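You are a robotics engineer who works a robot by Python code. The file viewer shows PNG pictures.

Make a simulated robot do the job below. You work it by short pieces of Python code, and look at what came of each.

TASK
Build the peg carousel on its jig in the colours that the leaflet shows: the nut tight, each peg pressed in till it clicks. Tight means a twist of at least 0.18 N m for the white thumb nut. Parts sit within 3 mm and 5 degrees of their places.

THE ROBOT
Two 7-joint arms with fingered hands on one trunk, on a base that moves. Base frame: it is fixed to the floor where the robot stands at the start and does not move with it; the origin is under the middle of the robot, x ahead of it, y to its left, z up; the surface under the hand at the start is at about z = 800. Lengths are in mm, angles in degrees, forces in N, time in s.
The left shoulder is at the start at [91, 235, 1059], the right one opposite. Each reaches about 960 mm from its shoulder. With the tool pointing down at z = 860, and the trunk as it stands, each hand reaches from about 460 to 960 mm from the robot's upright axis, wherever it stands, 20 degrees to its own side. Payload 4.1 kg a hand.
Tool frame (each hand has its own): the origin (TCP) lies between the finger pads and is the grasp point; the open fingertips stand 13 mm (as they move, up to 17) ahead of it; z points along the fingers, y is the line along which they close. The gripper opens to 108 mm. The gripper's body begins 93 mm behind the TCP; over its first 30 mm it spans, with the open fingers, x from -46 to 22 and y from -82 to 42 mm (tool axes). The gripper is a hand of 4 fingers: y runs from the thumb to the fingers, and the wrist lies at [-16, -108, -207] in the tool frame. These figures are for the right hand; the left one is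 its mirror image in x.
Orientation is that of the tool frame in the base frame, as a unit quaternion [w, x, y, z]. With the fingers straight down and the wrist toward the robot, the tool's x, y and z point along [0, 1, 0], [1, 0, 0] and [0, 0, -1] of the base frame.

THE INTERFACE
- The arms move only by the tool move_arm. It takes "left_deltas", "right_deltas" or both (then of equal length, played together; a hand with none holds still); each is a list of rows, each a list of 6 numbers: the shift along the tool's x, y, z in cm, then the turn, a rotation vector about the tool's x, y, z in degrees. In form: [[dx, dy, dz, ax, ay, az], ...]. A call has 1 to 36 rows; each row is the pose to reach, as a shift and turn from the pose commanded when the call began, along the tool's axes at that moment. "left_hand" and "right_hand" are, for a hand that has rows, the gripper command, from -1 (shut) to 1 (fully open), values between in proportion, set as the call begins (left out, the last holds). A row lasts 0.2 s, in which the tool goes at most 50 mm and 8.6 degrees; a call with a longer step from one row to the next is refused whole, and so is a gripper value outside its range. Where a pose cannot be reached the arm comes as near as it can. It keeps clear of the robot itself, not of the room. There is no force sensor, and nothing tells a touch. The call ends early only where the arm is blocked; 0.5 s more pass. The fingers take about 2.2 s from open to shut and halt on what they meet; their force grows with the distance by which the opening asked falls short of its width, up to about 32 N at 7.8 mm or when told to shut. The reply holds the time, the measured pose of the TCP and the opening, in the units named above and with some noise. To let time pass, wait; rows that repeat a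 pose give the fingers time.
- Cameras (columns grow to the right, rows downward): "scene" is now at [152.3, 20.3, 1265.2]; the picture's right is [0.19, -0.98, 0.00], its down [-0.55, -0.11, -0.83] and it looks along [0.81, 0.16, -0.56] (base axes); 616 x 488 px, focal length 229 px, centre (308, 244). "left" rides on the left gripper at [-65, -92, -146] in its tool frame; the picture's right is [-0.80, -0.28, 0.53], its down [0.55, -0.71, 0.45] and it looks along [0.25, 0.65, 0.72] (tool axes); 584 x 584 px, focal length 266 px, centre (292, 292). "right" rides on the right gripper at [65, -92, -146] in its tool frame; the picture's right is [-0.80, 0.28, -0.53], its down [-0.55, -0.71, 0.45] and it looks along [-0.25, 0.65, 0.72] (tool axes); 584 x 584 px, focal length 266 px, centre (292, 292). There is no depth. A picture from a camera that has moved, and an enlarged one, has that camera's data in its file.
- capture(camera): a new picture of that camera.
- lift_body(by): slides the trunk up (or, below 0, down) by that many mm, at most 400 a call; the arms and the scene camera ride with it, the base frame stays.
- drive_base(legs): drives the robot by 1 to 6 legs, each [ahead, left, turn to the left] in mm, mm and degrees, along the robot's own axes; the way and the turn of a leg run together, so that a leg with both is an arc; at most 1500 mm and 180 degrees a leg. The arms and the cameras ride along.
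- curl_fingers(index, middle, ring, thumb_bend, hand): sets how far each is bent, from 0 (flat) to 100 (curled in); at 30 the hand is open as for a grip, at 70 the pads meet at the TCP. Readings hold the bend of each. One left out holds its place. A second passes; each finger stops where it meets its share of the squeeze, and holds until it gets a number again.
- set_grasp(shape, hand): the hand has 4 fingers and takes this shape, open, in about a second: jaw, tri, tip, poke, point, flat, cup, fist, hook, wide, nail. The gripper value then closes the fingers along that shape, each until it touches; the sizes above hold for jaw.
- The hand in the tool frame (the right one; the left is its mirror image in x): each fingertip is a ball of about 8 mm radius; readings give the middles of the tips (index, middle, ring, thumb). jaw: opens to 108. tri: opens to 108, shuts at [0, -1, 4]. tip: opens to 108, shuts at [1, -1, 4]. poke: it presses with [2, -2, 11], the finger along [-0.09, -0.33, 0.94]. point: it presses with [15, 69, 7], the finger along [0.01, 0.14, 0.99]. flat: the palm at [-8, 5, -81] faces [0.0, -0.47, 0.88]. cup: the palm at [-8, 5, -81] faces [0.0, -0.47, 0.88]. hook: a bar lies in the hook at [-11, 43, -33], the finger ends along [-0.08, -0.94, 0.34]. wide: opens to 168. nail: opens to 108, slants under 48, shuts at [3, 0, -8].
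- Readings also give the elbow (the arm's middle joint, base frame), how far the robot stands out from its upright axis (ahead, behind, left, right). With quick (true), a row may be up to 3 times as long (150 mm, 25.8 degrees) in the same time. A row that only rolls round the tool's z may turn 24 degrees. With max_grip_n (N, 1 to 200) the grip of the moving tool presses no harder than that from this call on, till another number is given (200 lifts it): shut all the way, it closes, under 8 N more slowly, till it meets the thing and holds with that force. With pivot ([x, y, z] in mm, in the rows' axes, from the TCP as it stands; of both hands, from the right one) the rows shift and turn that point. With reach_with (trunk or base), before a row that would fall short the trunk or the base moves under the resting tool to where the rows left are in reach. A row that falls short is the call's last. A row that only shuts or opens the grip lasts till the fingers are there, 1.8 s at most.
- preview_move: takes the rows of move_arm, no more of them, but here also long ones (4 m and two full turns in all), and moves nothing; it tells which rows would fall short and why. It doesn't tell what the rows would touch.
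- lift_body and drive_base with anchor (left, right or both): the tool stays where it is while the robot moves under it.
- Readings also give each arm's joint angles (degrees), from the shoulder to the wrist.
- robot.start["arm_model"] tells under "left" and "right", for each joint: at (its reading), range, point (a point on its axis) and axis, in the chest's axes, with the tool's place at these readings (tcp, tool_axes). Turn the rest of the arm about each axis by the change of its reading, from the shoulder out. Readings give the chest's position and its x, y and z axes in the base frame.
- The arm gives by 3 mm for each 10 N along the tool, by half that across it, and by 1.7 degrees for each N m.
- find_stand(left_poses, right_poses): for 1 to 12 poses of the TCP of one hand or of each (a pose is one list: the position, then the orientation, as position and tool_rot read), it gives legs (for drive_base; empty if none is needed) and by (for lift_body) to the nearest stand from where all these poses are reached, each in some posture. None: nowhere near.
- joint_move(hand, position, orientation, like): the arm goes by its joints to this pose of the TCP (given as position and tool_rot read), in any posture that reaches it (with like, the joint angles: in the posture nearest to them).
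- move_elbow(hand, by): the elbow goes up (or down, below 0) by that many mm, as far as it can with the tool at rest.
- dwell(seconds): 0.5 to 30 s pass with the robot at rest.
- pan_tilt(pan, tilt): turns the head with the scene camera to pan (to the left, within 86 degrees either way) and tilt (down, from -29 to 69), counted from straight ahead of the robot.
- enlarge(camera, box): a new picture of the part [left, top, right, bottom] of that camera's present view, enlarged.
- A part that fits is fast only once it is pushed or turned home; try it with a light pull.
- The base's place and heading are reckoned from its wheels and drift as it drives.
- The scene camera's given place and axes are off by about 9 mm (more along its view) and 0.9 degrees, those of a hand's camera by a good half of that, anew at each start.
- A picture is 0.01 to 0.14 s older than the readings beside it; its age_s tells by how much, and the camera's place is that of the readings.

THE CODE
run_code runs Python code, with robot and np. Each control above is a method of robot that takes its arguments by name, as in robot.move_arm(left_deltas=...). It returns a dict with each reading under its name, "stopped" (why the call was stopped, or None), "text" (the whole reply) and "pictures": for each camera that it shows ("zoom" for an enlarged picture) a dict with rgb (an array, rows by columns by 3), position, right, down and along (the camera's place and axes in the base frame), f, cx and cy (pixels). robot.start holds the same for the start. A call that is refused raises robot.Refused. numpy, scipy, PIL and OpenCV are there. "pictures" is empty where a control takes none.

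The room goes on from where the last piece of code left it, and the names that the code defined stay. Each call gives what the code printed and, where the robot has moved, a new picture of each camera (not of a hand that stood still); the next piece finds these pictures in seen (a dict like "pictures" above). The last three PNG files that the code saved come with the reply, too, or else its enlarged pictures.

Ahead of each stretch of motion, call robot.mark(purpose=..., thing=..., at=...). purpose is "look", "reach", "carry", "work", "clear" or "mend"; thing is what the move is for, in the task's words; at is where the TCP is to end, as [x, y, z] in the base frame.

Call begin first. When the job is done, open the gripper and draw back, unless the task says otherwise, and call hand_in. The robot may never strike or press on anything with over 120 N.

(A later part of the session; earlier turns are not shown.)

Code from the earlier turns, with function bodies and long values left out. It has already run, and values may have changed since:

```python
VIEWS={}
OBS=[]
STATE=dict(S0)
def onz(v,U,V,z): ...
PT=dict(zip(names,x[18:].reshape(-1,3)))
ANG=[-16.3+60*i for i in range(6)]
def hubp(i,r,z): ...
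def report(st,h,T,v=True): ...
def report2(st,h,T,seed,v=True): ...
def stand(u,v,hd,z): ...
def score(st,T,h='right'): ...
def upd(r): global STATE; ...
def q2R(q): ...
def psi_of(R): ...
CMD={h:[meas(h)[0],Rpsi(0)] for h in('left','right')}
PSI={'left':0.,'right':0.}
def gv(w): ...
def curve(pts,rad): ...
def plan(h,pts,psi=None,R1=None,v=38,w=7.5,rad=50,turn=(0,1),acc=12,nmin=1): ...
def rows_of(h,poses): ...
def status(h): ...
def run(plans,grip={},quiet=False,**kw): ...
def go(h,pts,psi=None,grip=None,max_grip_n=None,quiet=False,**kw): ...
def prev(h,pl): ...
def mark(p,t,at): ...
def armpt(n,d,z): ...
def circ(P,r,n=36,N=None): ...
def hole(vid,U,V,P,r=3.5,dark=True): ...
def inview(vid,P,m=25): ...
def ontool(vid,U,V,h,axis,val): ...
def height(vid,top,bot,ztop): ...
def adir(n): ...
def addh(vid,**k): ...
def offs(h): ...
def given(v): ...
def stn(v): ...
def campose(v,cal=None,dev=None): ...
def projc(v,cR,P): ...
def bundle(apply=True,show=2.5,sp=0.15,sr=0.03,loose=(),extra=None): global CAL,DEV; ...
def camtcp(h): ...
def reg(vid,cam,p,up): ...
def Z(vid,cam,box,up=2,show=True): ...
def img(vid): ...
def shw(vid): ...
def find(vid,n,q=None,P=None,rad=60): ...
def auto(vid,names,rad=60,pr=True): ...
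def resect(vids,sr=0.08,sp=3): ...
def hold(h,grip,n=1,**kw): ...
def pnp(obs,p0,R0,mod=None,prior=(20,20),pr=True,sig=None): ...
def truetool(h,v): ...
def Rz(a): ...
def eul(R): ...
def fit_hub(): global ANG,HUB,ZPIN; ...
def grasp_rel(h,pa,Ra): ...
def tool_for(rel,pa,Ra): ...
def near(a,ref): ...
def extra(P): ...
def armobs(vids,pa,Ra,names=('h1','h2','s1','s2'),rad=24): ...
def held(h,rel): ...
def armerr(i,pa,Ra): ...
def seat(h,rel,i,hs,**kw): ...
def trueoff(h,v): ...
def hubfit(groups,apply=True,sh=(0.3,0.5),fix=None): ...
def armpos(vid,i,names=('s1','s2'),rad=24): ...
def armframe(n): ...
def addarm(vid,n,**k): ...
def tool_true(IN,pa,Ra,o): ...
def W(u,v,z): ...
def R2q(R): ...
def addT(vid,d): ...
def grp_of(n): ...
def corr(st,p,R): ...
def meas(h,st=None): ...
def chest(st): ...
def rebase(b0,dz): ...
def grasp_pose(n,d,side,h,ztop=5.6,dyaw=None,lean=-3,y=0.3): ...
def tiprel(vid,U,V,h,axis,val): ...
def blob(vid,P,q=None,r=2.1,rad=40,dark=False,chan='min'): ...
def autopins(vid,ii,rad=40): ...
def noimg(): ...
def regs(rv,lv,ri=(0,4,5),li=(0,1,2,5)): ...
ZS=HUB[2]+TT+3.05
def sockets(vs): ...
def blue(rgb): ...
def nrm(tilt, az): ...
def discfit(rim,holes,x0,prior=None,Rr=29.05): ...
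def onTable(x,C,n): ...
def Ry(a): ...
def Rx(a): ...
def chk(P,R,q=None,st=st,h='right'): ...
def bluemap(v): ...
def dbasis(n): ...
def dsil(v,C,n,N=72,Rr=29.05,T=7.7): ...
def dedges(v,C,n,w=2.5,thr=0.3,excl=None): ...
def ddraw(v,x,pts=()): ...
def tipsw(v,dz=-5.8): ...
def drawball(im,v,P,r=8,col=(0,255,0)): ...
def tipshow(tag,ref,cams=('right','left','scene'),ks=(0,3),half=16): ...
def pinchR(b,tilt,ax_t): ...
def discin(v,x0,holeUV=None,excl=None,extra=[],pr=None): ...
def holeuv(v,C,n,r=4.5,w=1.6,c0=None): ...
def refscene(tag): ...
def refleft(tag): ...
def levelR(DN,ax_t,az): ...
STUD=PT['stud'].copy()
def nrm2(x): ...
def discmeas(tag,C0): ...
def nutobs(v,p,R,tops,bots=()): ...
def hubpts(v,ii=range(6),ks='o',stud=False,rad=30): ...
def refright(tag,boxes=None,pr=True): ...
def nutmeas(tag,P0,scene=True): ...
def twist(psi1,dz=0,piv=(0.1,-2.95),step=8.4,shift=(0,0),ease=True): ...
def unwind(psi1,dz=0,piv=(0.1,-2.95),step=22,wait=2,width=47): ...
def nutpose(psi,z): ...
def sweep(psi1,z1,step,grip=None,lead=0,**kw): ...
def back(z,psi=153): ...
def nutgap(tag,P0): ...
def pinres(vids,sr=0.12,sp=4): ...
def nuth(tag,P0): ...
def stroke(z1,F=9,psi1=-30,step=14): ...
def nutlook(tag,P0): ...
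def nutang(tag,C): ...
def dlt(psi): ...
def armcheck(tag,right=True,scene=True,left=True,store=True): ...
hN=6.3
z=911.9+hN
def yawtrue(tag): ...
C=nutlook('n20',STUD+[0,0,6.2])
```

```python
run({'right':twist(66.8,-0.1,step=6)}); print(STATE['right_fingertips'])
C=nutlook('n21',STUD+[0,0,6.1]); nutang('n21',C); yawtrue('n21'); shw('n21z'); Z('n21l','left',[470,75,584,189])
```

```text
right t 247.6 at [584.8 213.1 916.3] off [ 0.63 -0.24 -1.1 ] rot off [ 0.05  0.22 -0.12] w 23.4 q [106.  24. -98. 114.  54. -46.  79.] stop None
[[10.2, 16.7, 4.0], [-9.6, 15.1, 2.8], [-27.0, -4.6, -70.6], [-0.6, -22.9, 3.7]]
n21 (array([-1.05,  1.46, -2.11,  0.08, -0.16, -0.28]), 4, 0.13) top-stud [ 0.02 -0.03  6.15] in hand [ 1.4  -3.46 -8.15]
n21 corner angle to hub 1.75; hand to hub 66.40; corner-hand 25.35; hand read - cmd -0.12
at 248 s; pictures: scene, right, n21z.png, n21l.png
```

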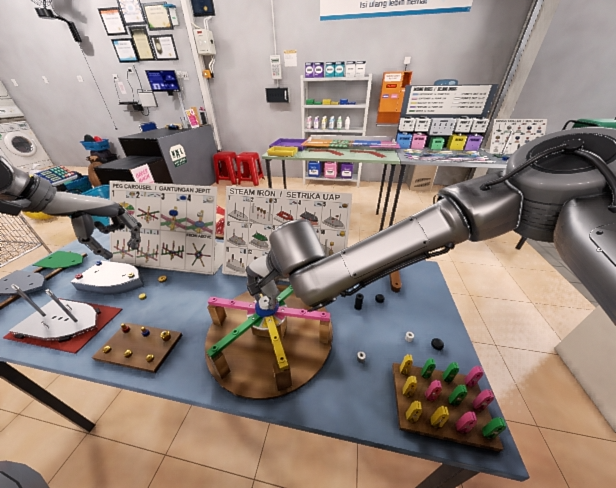

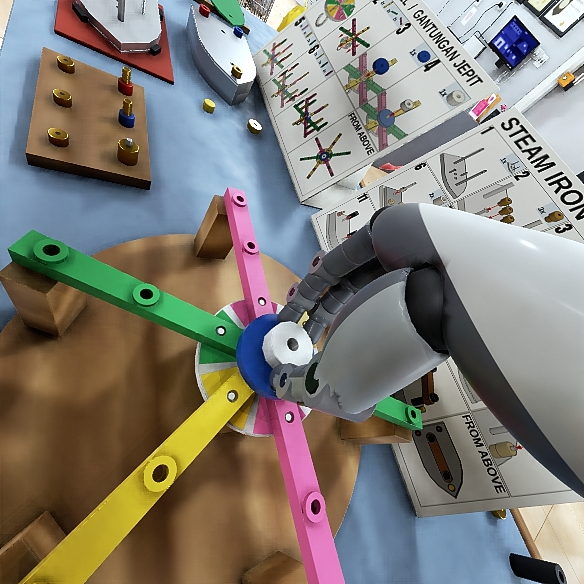

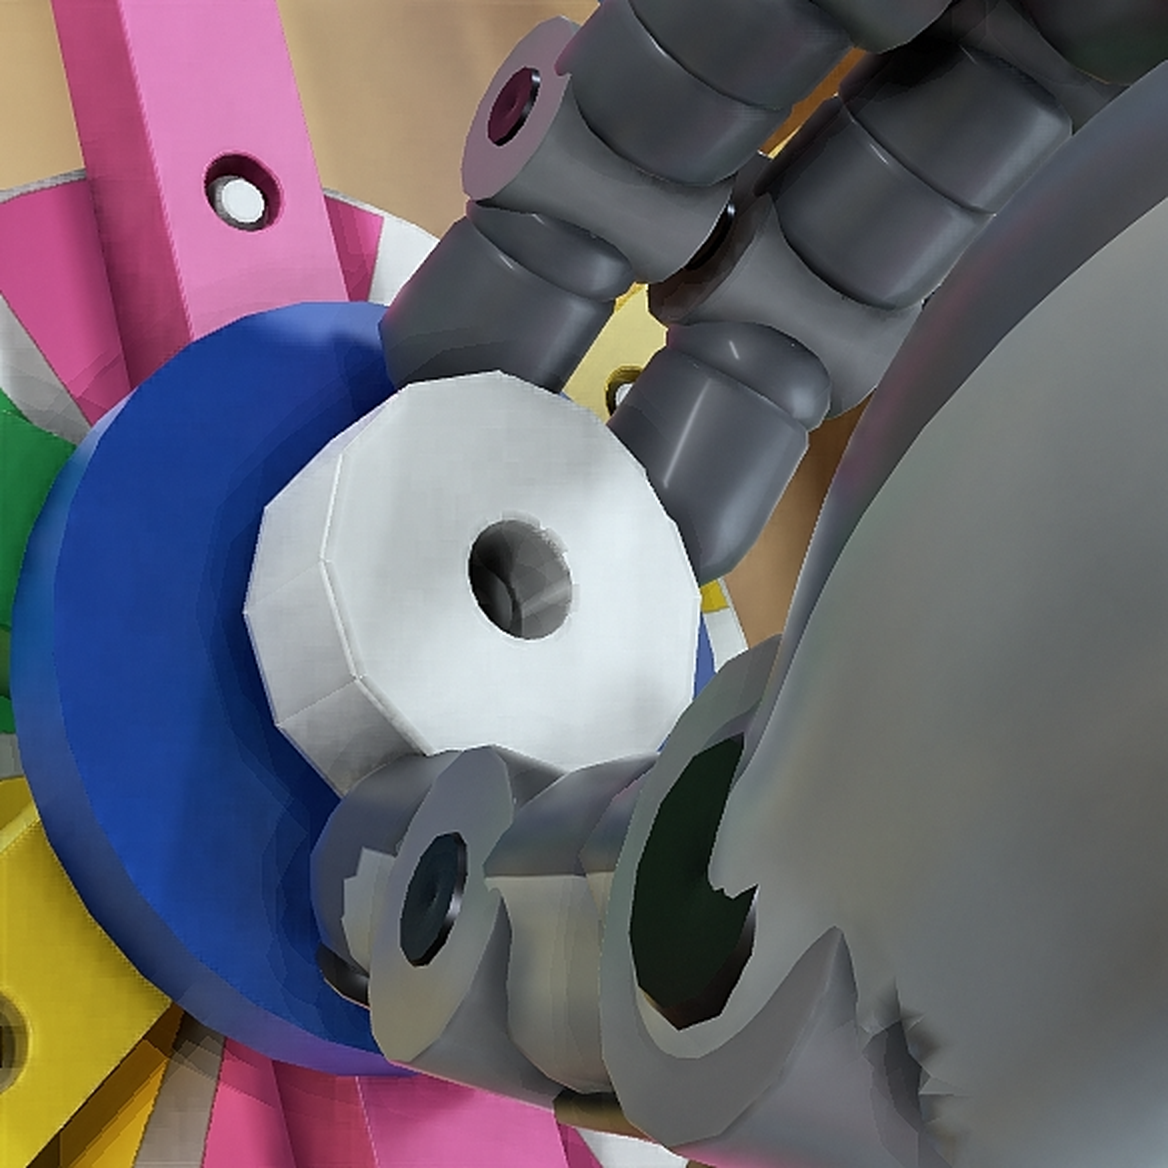

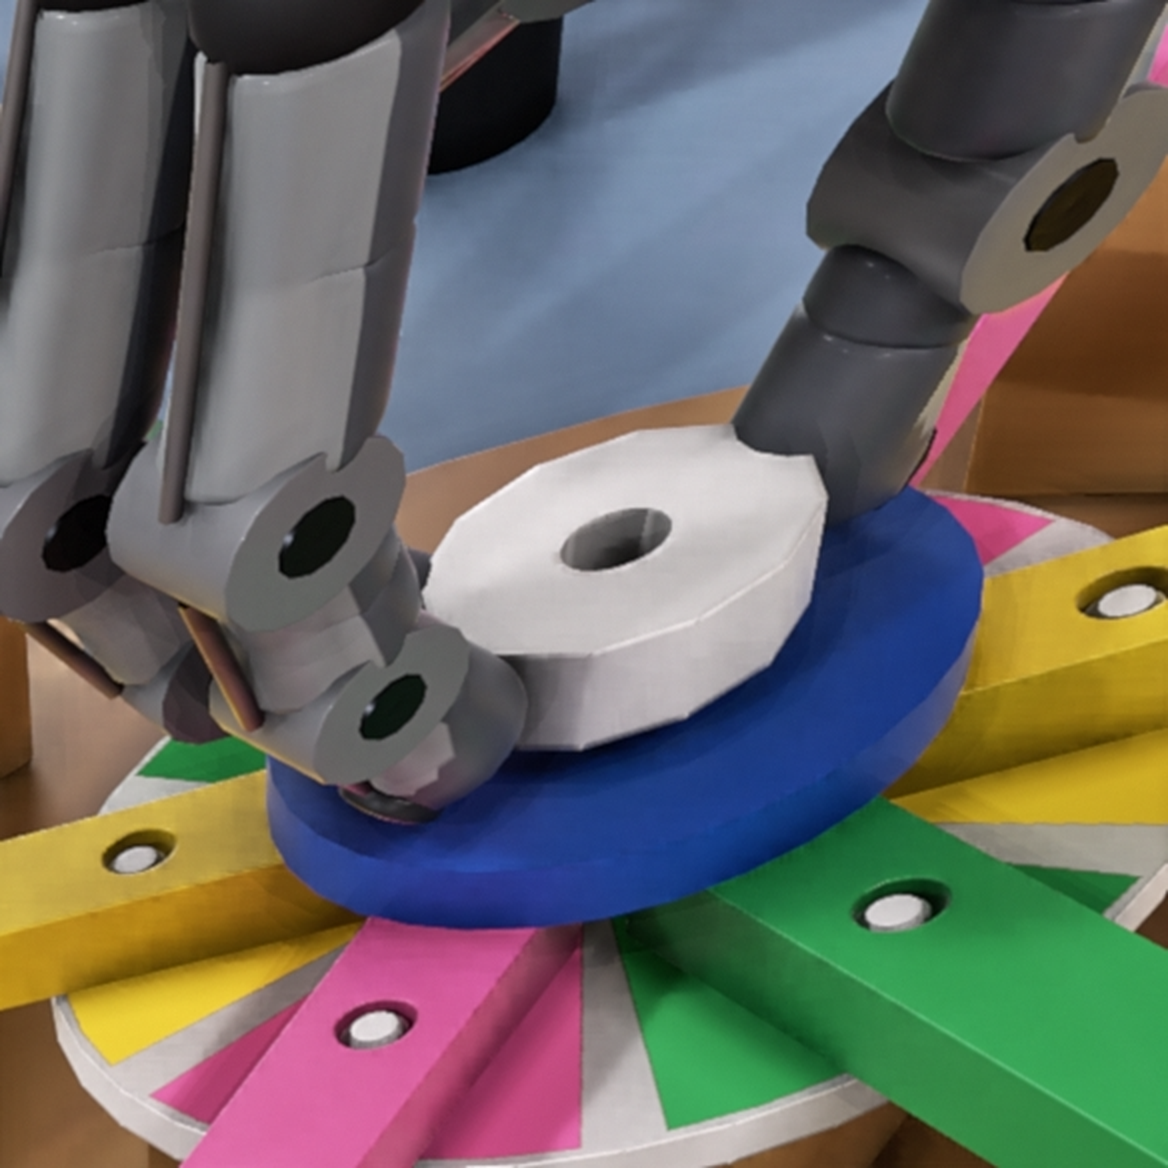

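```python
sh=(CMD['right'][1]@[0.8,-0.3,0])[:2]
run({'right':twist(31.8,-0.1,step=6,shift=sh)}); print(STATE['right_fingertips'])
C=nutlook('n22',STUD+[0,0,6.0]); nutang('n22',C); yawtrue('n22'); shw('n22z'); Z('n22l','left',[470,75,584,189])
```

```text
right t 249.5 at [584.4 212.  915.3] off [-0.22 -0.18 -2.  ] rot off [-0.04  0.16  0.2 ] w 22.1 q [107.  17. -96. 114.  58. -71. 112.] stop None
[[9.2, 16.8, 3.8], [-9.3, 14.2, 3.4], [-27.0, -4.6, -70.6], [-0.6, -22.9, 3.7]]
n22 (array([ 1.52, -1.42, -0.55,  0.28,  0.08,  0.71]), 4, 0.16) top-stud [0.   0.02 6.06] in hand [ 1.37 -3.91 -8.03]
n22 corner angle to hub 2.00; hand to hub 32.72; corner-hand 29.28; hand read - cmd 0.20
at 250 s; pictures: scene, right, n22z.png, n22l.png
```

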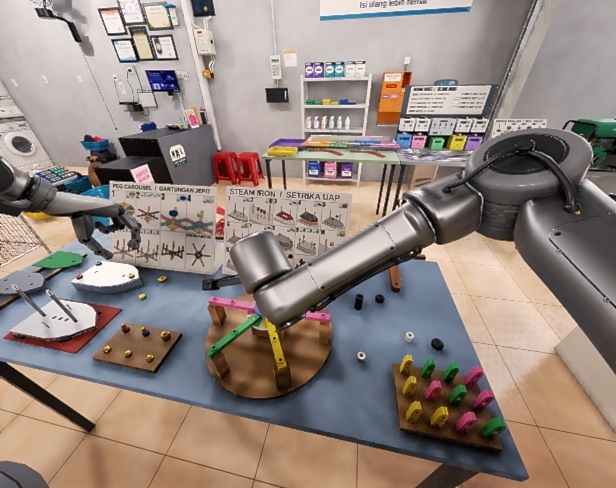

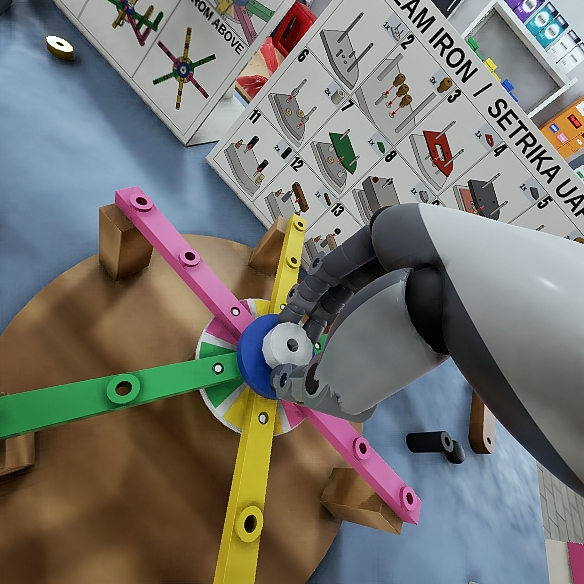

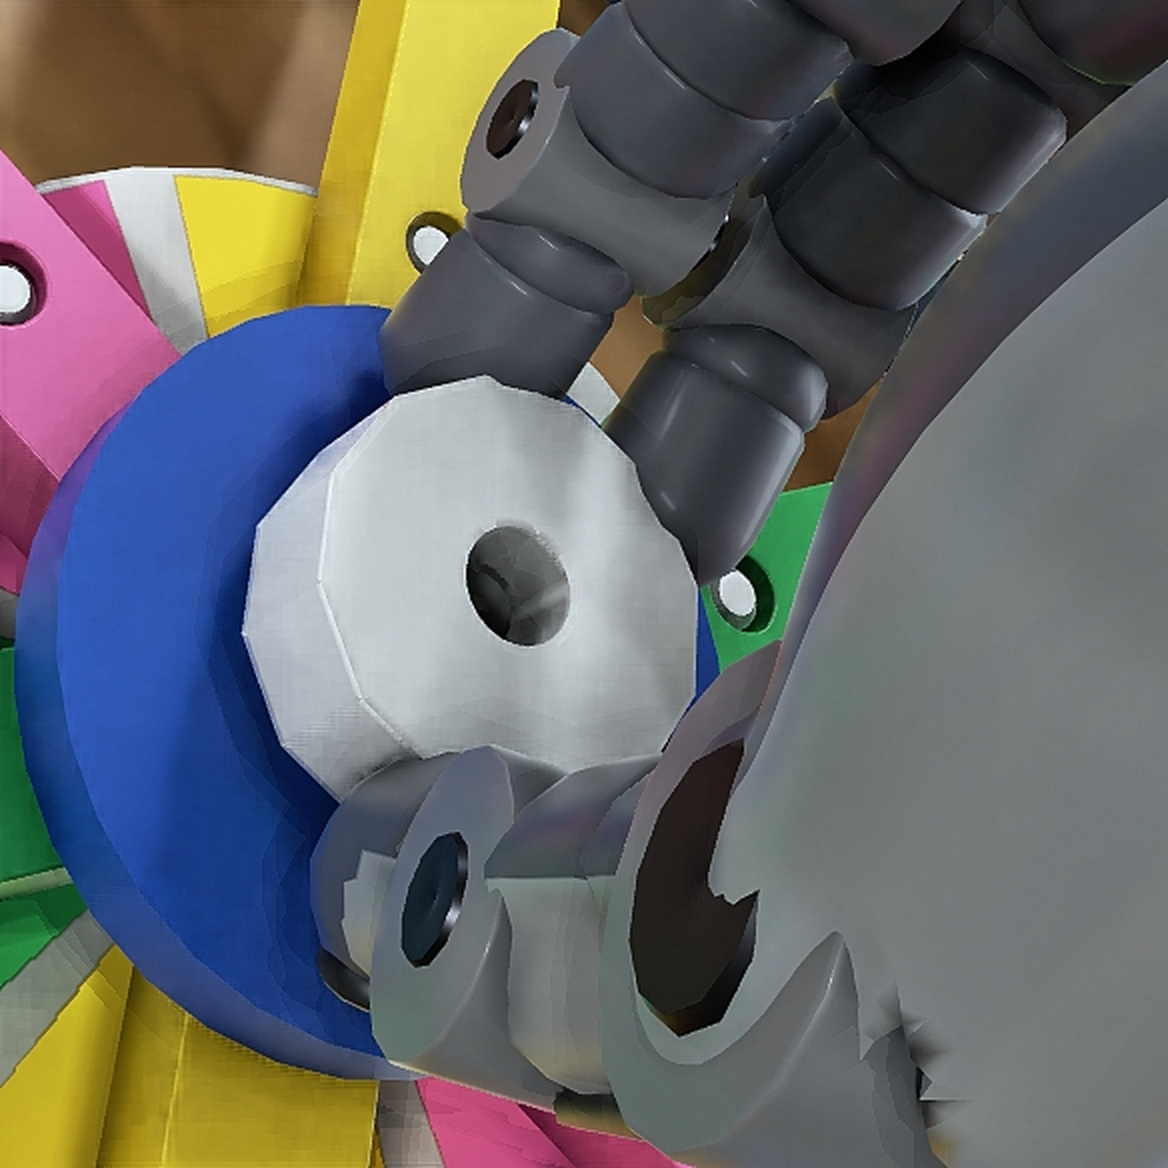

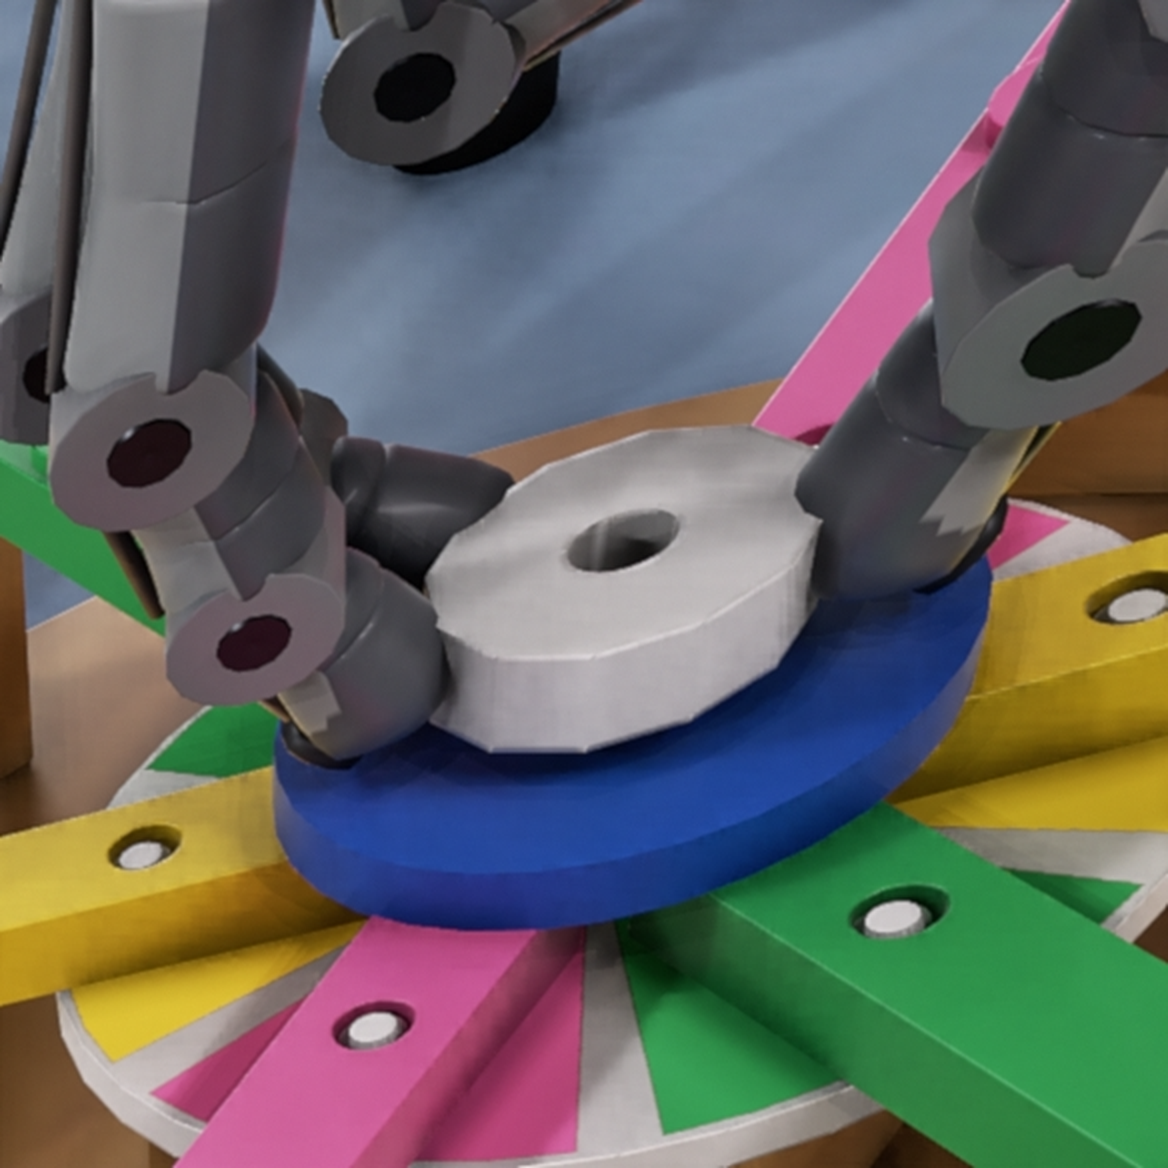

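```python
run({'right':twist(13.8,-0.1,step=4.5)}); print(STATE['right_fingertips'])
C=nutlook('n23',STUD+[0,0,6.0]); nutang('n23',C); yawtrue('n23'); shw('n23z'); Z('n23l','left',[470,75,584,189])
```

```text
right t 251.0 at [585.5 210.5 915.2] off [ 0.55 -0.82 -2.  ] rot off [-0.18  0.14  0.26] w 21.7 q [109.  12. -94. 110.  65. -82. 126.] stop None
[[8.9, 15.6, 3.8], [-9.3, 14.2, 3.4], [-27.0, -4.6, -70.6], [-0.6, -22.9, 3.7]]
n23 (array([ 0.33, -1.07, -0.72,  0.14, -0.01,  0.69]), 4, 0.17) top-stud [0.03 0.08 5.97] in hand [ 1.83 -4.22 -8.11]
n23 corner angle to hub 18.75; hand to hub 14.75; corner-hand 4.00; hand read - cmd 0.26
at 251 s; pictures: scene, right, n23z.png, n23l.png
```

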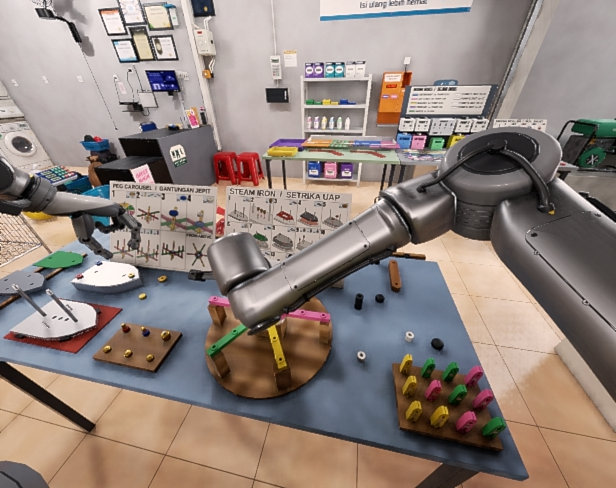

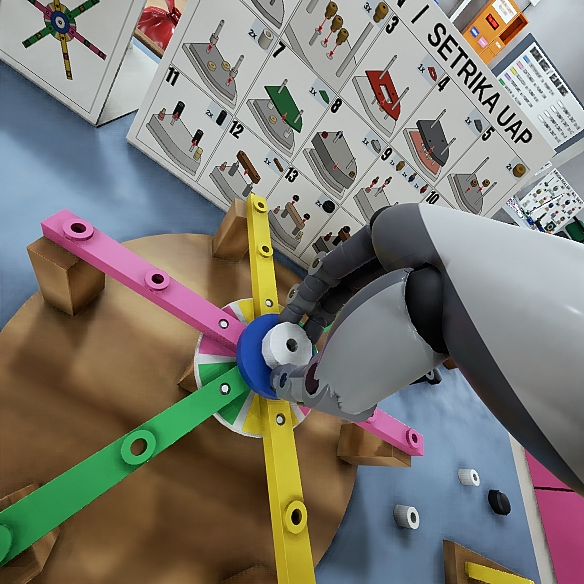

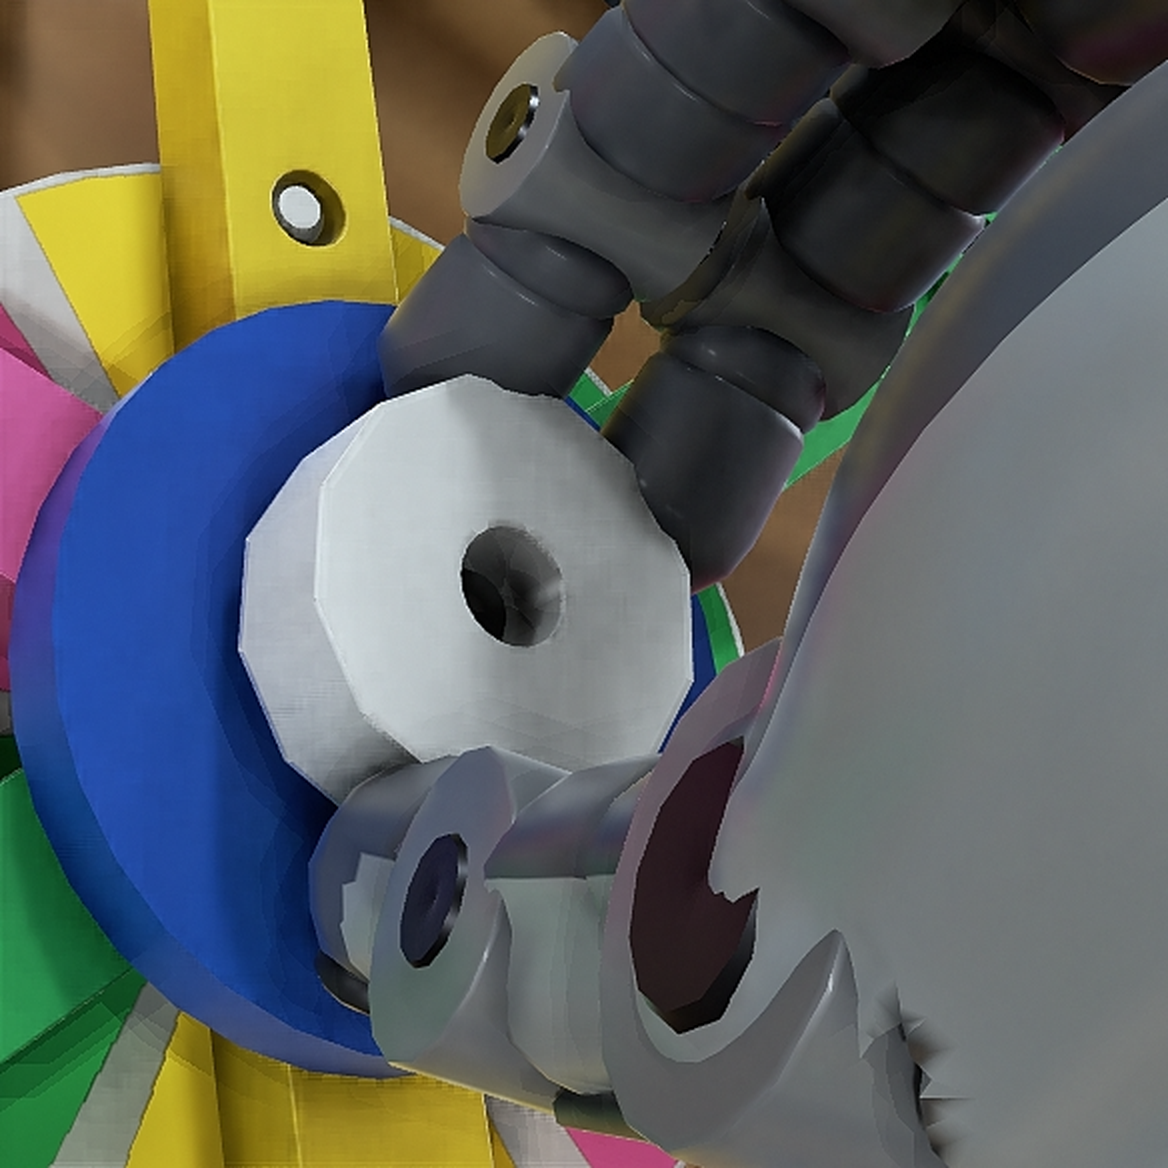

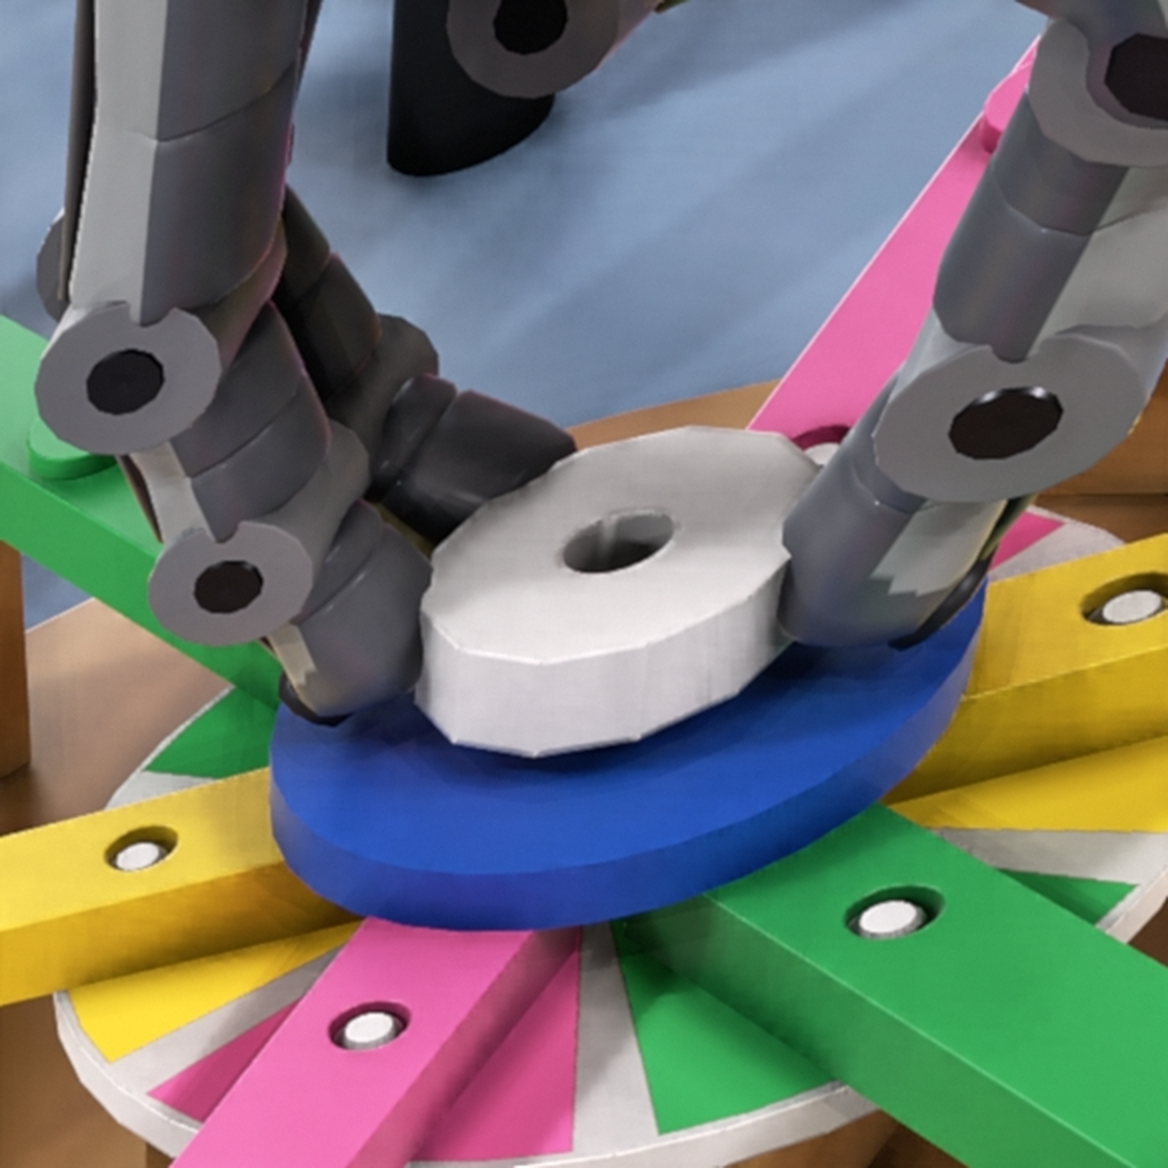

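```python
sh=(CMD['right'][1]@[0.6,-0.4,0])[:2]
run({'right':twist(-8.2,-0.1,step=4.5,shift=sh)}); print(STATE['right_fingertips'])
C=nutlook('n24',STUD+[0,0,5.95]); nutang('n24',C); yawtrue('n24'); shw('n24z'); Z('n24l','left',[470,75,584,189])
```

```text
right t 252.7 at [583.4 208.6 915.8] off [-1.04 -2.08 -1.3 ] rot off [-0.32  0.02  0.5 ] w 21.6 q [111.   7. -92. 104.  77. -92. 140.] stop None
[[8.9, 15.6, 3.8], [-10.4, 12.6, 3.1], [-27.0, -4.6, -70.6], [-0.6, -22.9, 3.7]]
n24 (array([ 1.1 , -1.35, -1.25,  0.28, -0.1 ,  0.84]), 4, 0.17) top-stud [0.04 0.05 5.96] in hand [ 2.04 -4.31 -8.19]
n24 corner angle to hub 3.00; hand to hub -6.86; corner-hand 9.86; hand read - cmd 0.50
at 253 s; pictures: scene, right, n24z.png, n24l.png
```

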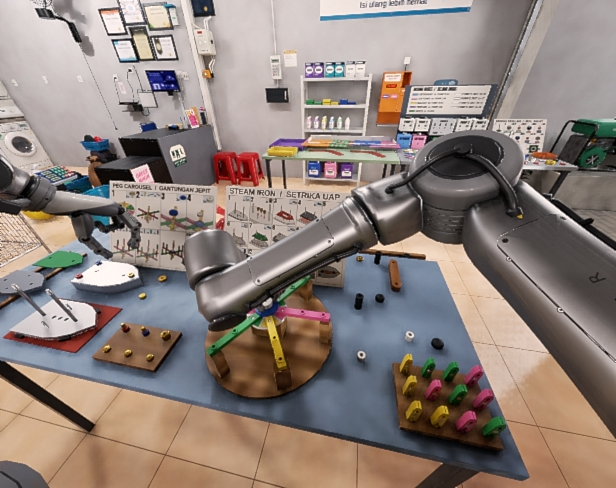

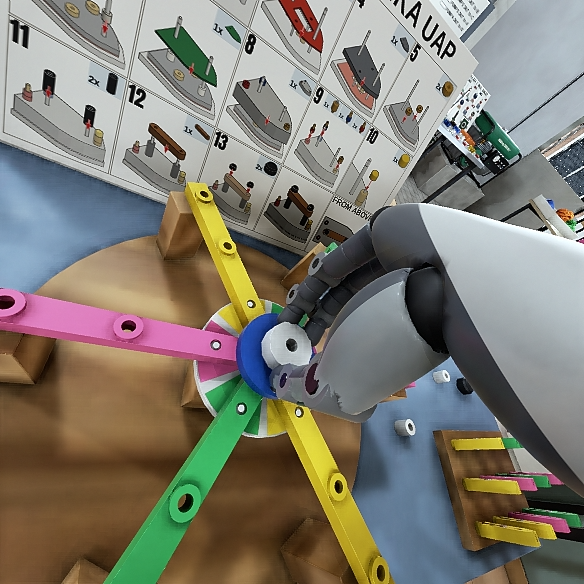

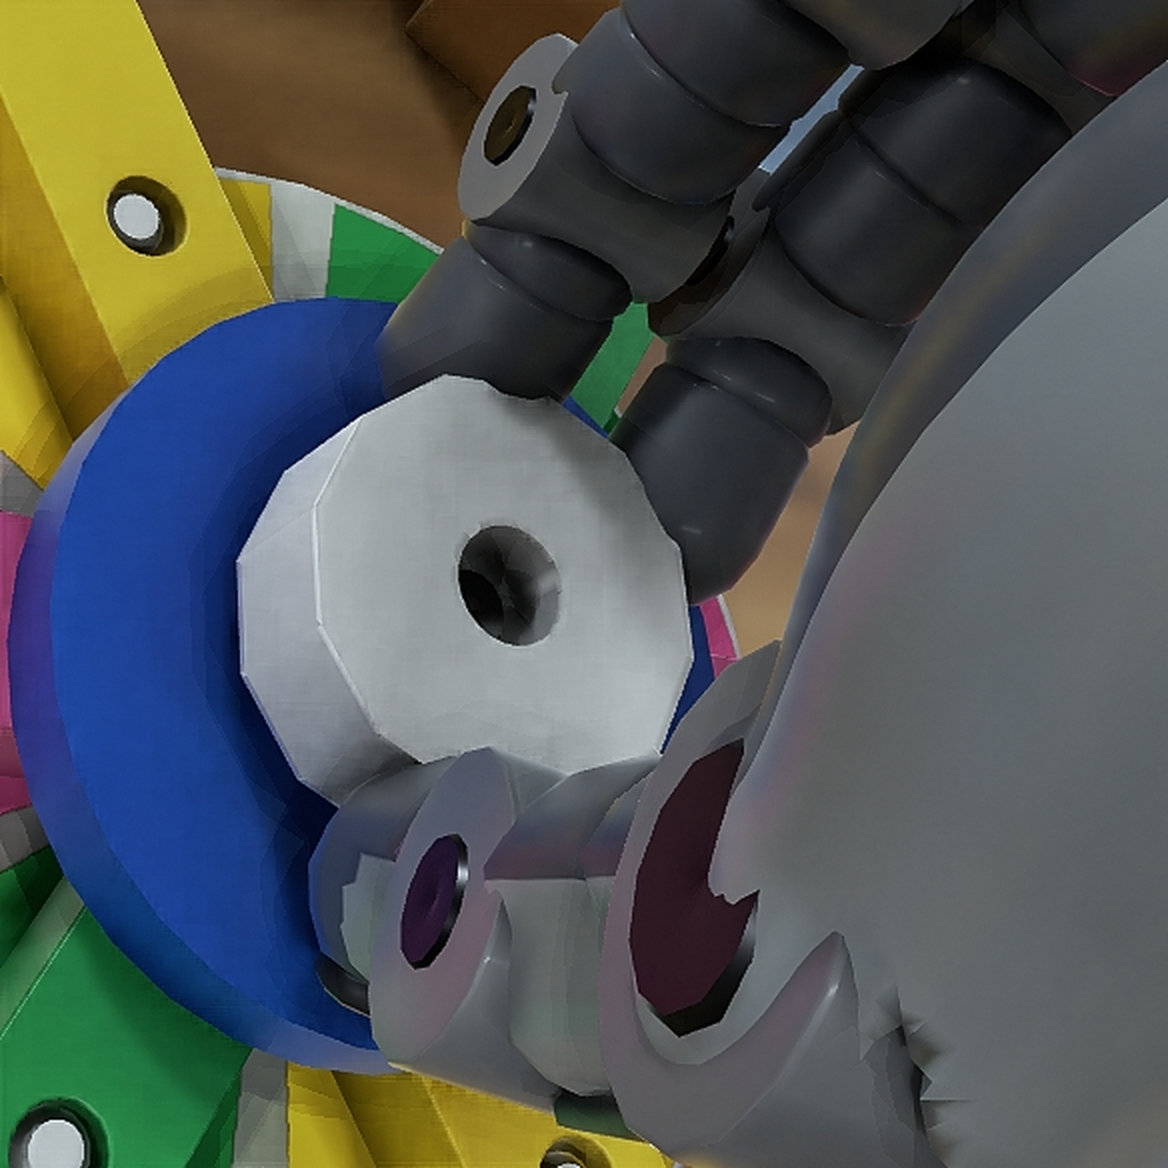

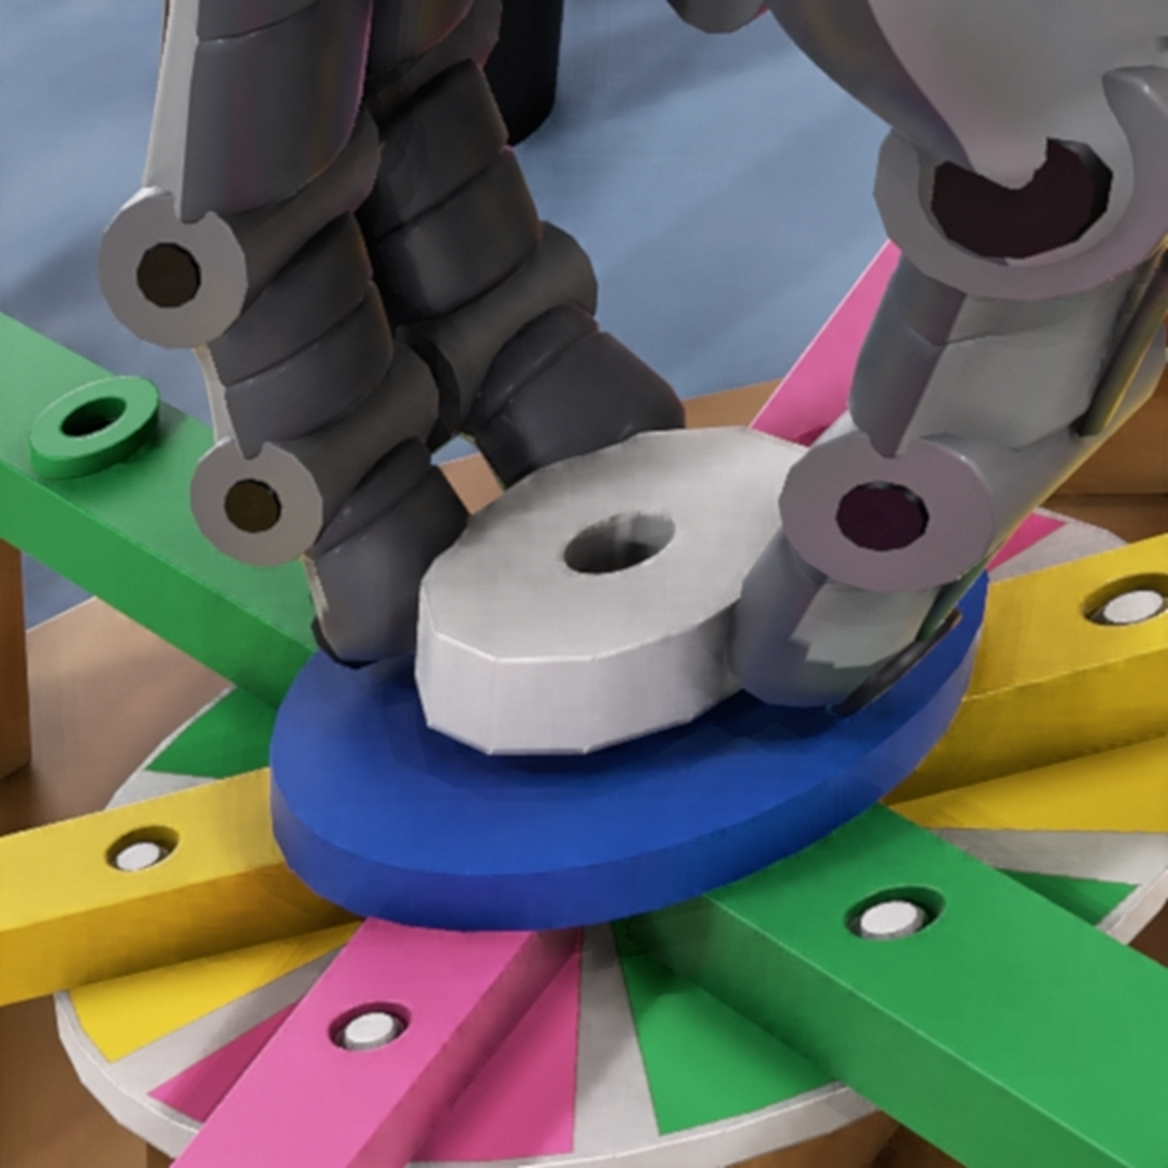

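```python
run({'right':twist(-26.2,0,step=4.5)}); print(STATE['right_fingertips'])
C=nutlook('n25',STUD+[0,0,5.9]); nutang('n25',C); yawtrue('n25'); shw('n25z')
Z('n25A','right',[0,0,200,200],up=1,show=False); Z('n25B','right',[300,0,500,200],up=1,show=False); Z('n25l','left',[470,75,584,189])
```

```text
right t 254.2 at [582.5 208.4 915. ] off [-1.64 -1.41 -2.1 ] rot off [-0.23 -0.28  0.78] w 21.5 q [ 111.    2.  -90.   96.   86. -100.  152.] stop None
[[10.1, 15.9, 4.3], [-9.4, 12.9, 3.5], [-27.0, -4.6, -70.6], [-0.6, -22.9, 3.7]]
n25 (array([ 1.17, -1.07, -0.52,  0.07,  0.08,  0.68]), 4, 0.21) top-stud [0.04 0.02 5.92] in hand [ 2.03 -4.   -8.2 ]
n25 corner angle to hub 20.75; hand to hub -24.74; corner-hand 15.49; hand read - cmd 0.78
at 254 s; pictures: scene, right, n25z.png, n25l.png
```

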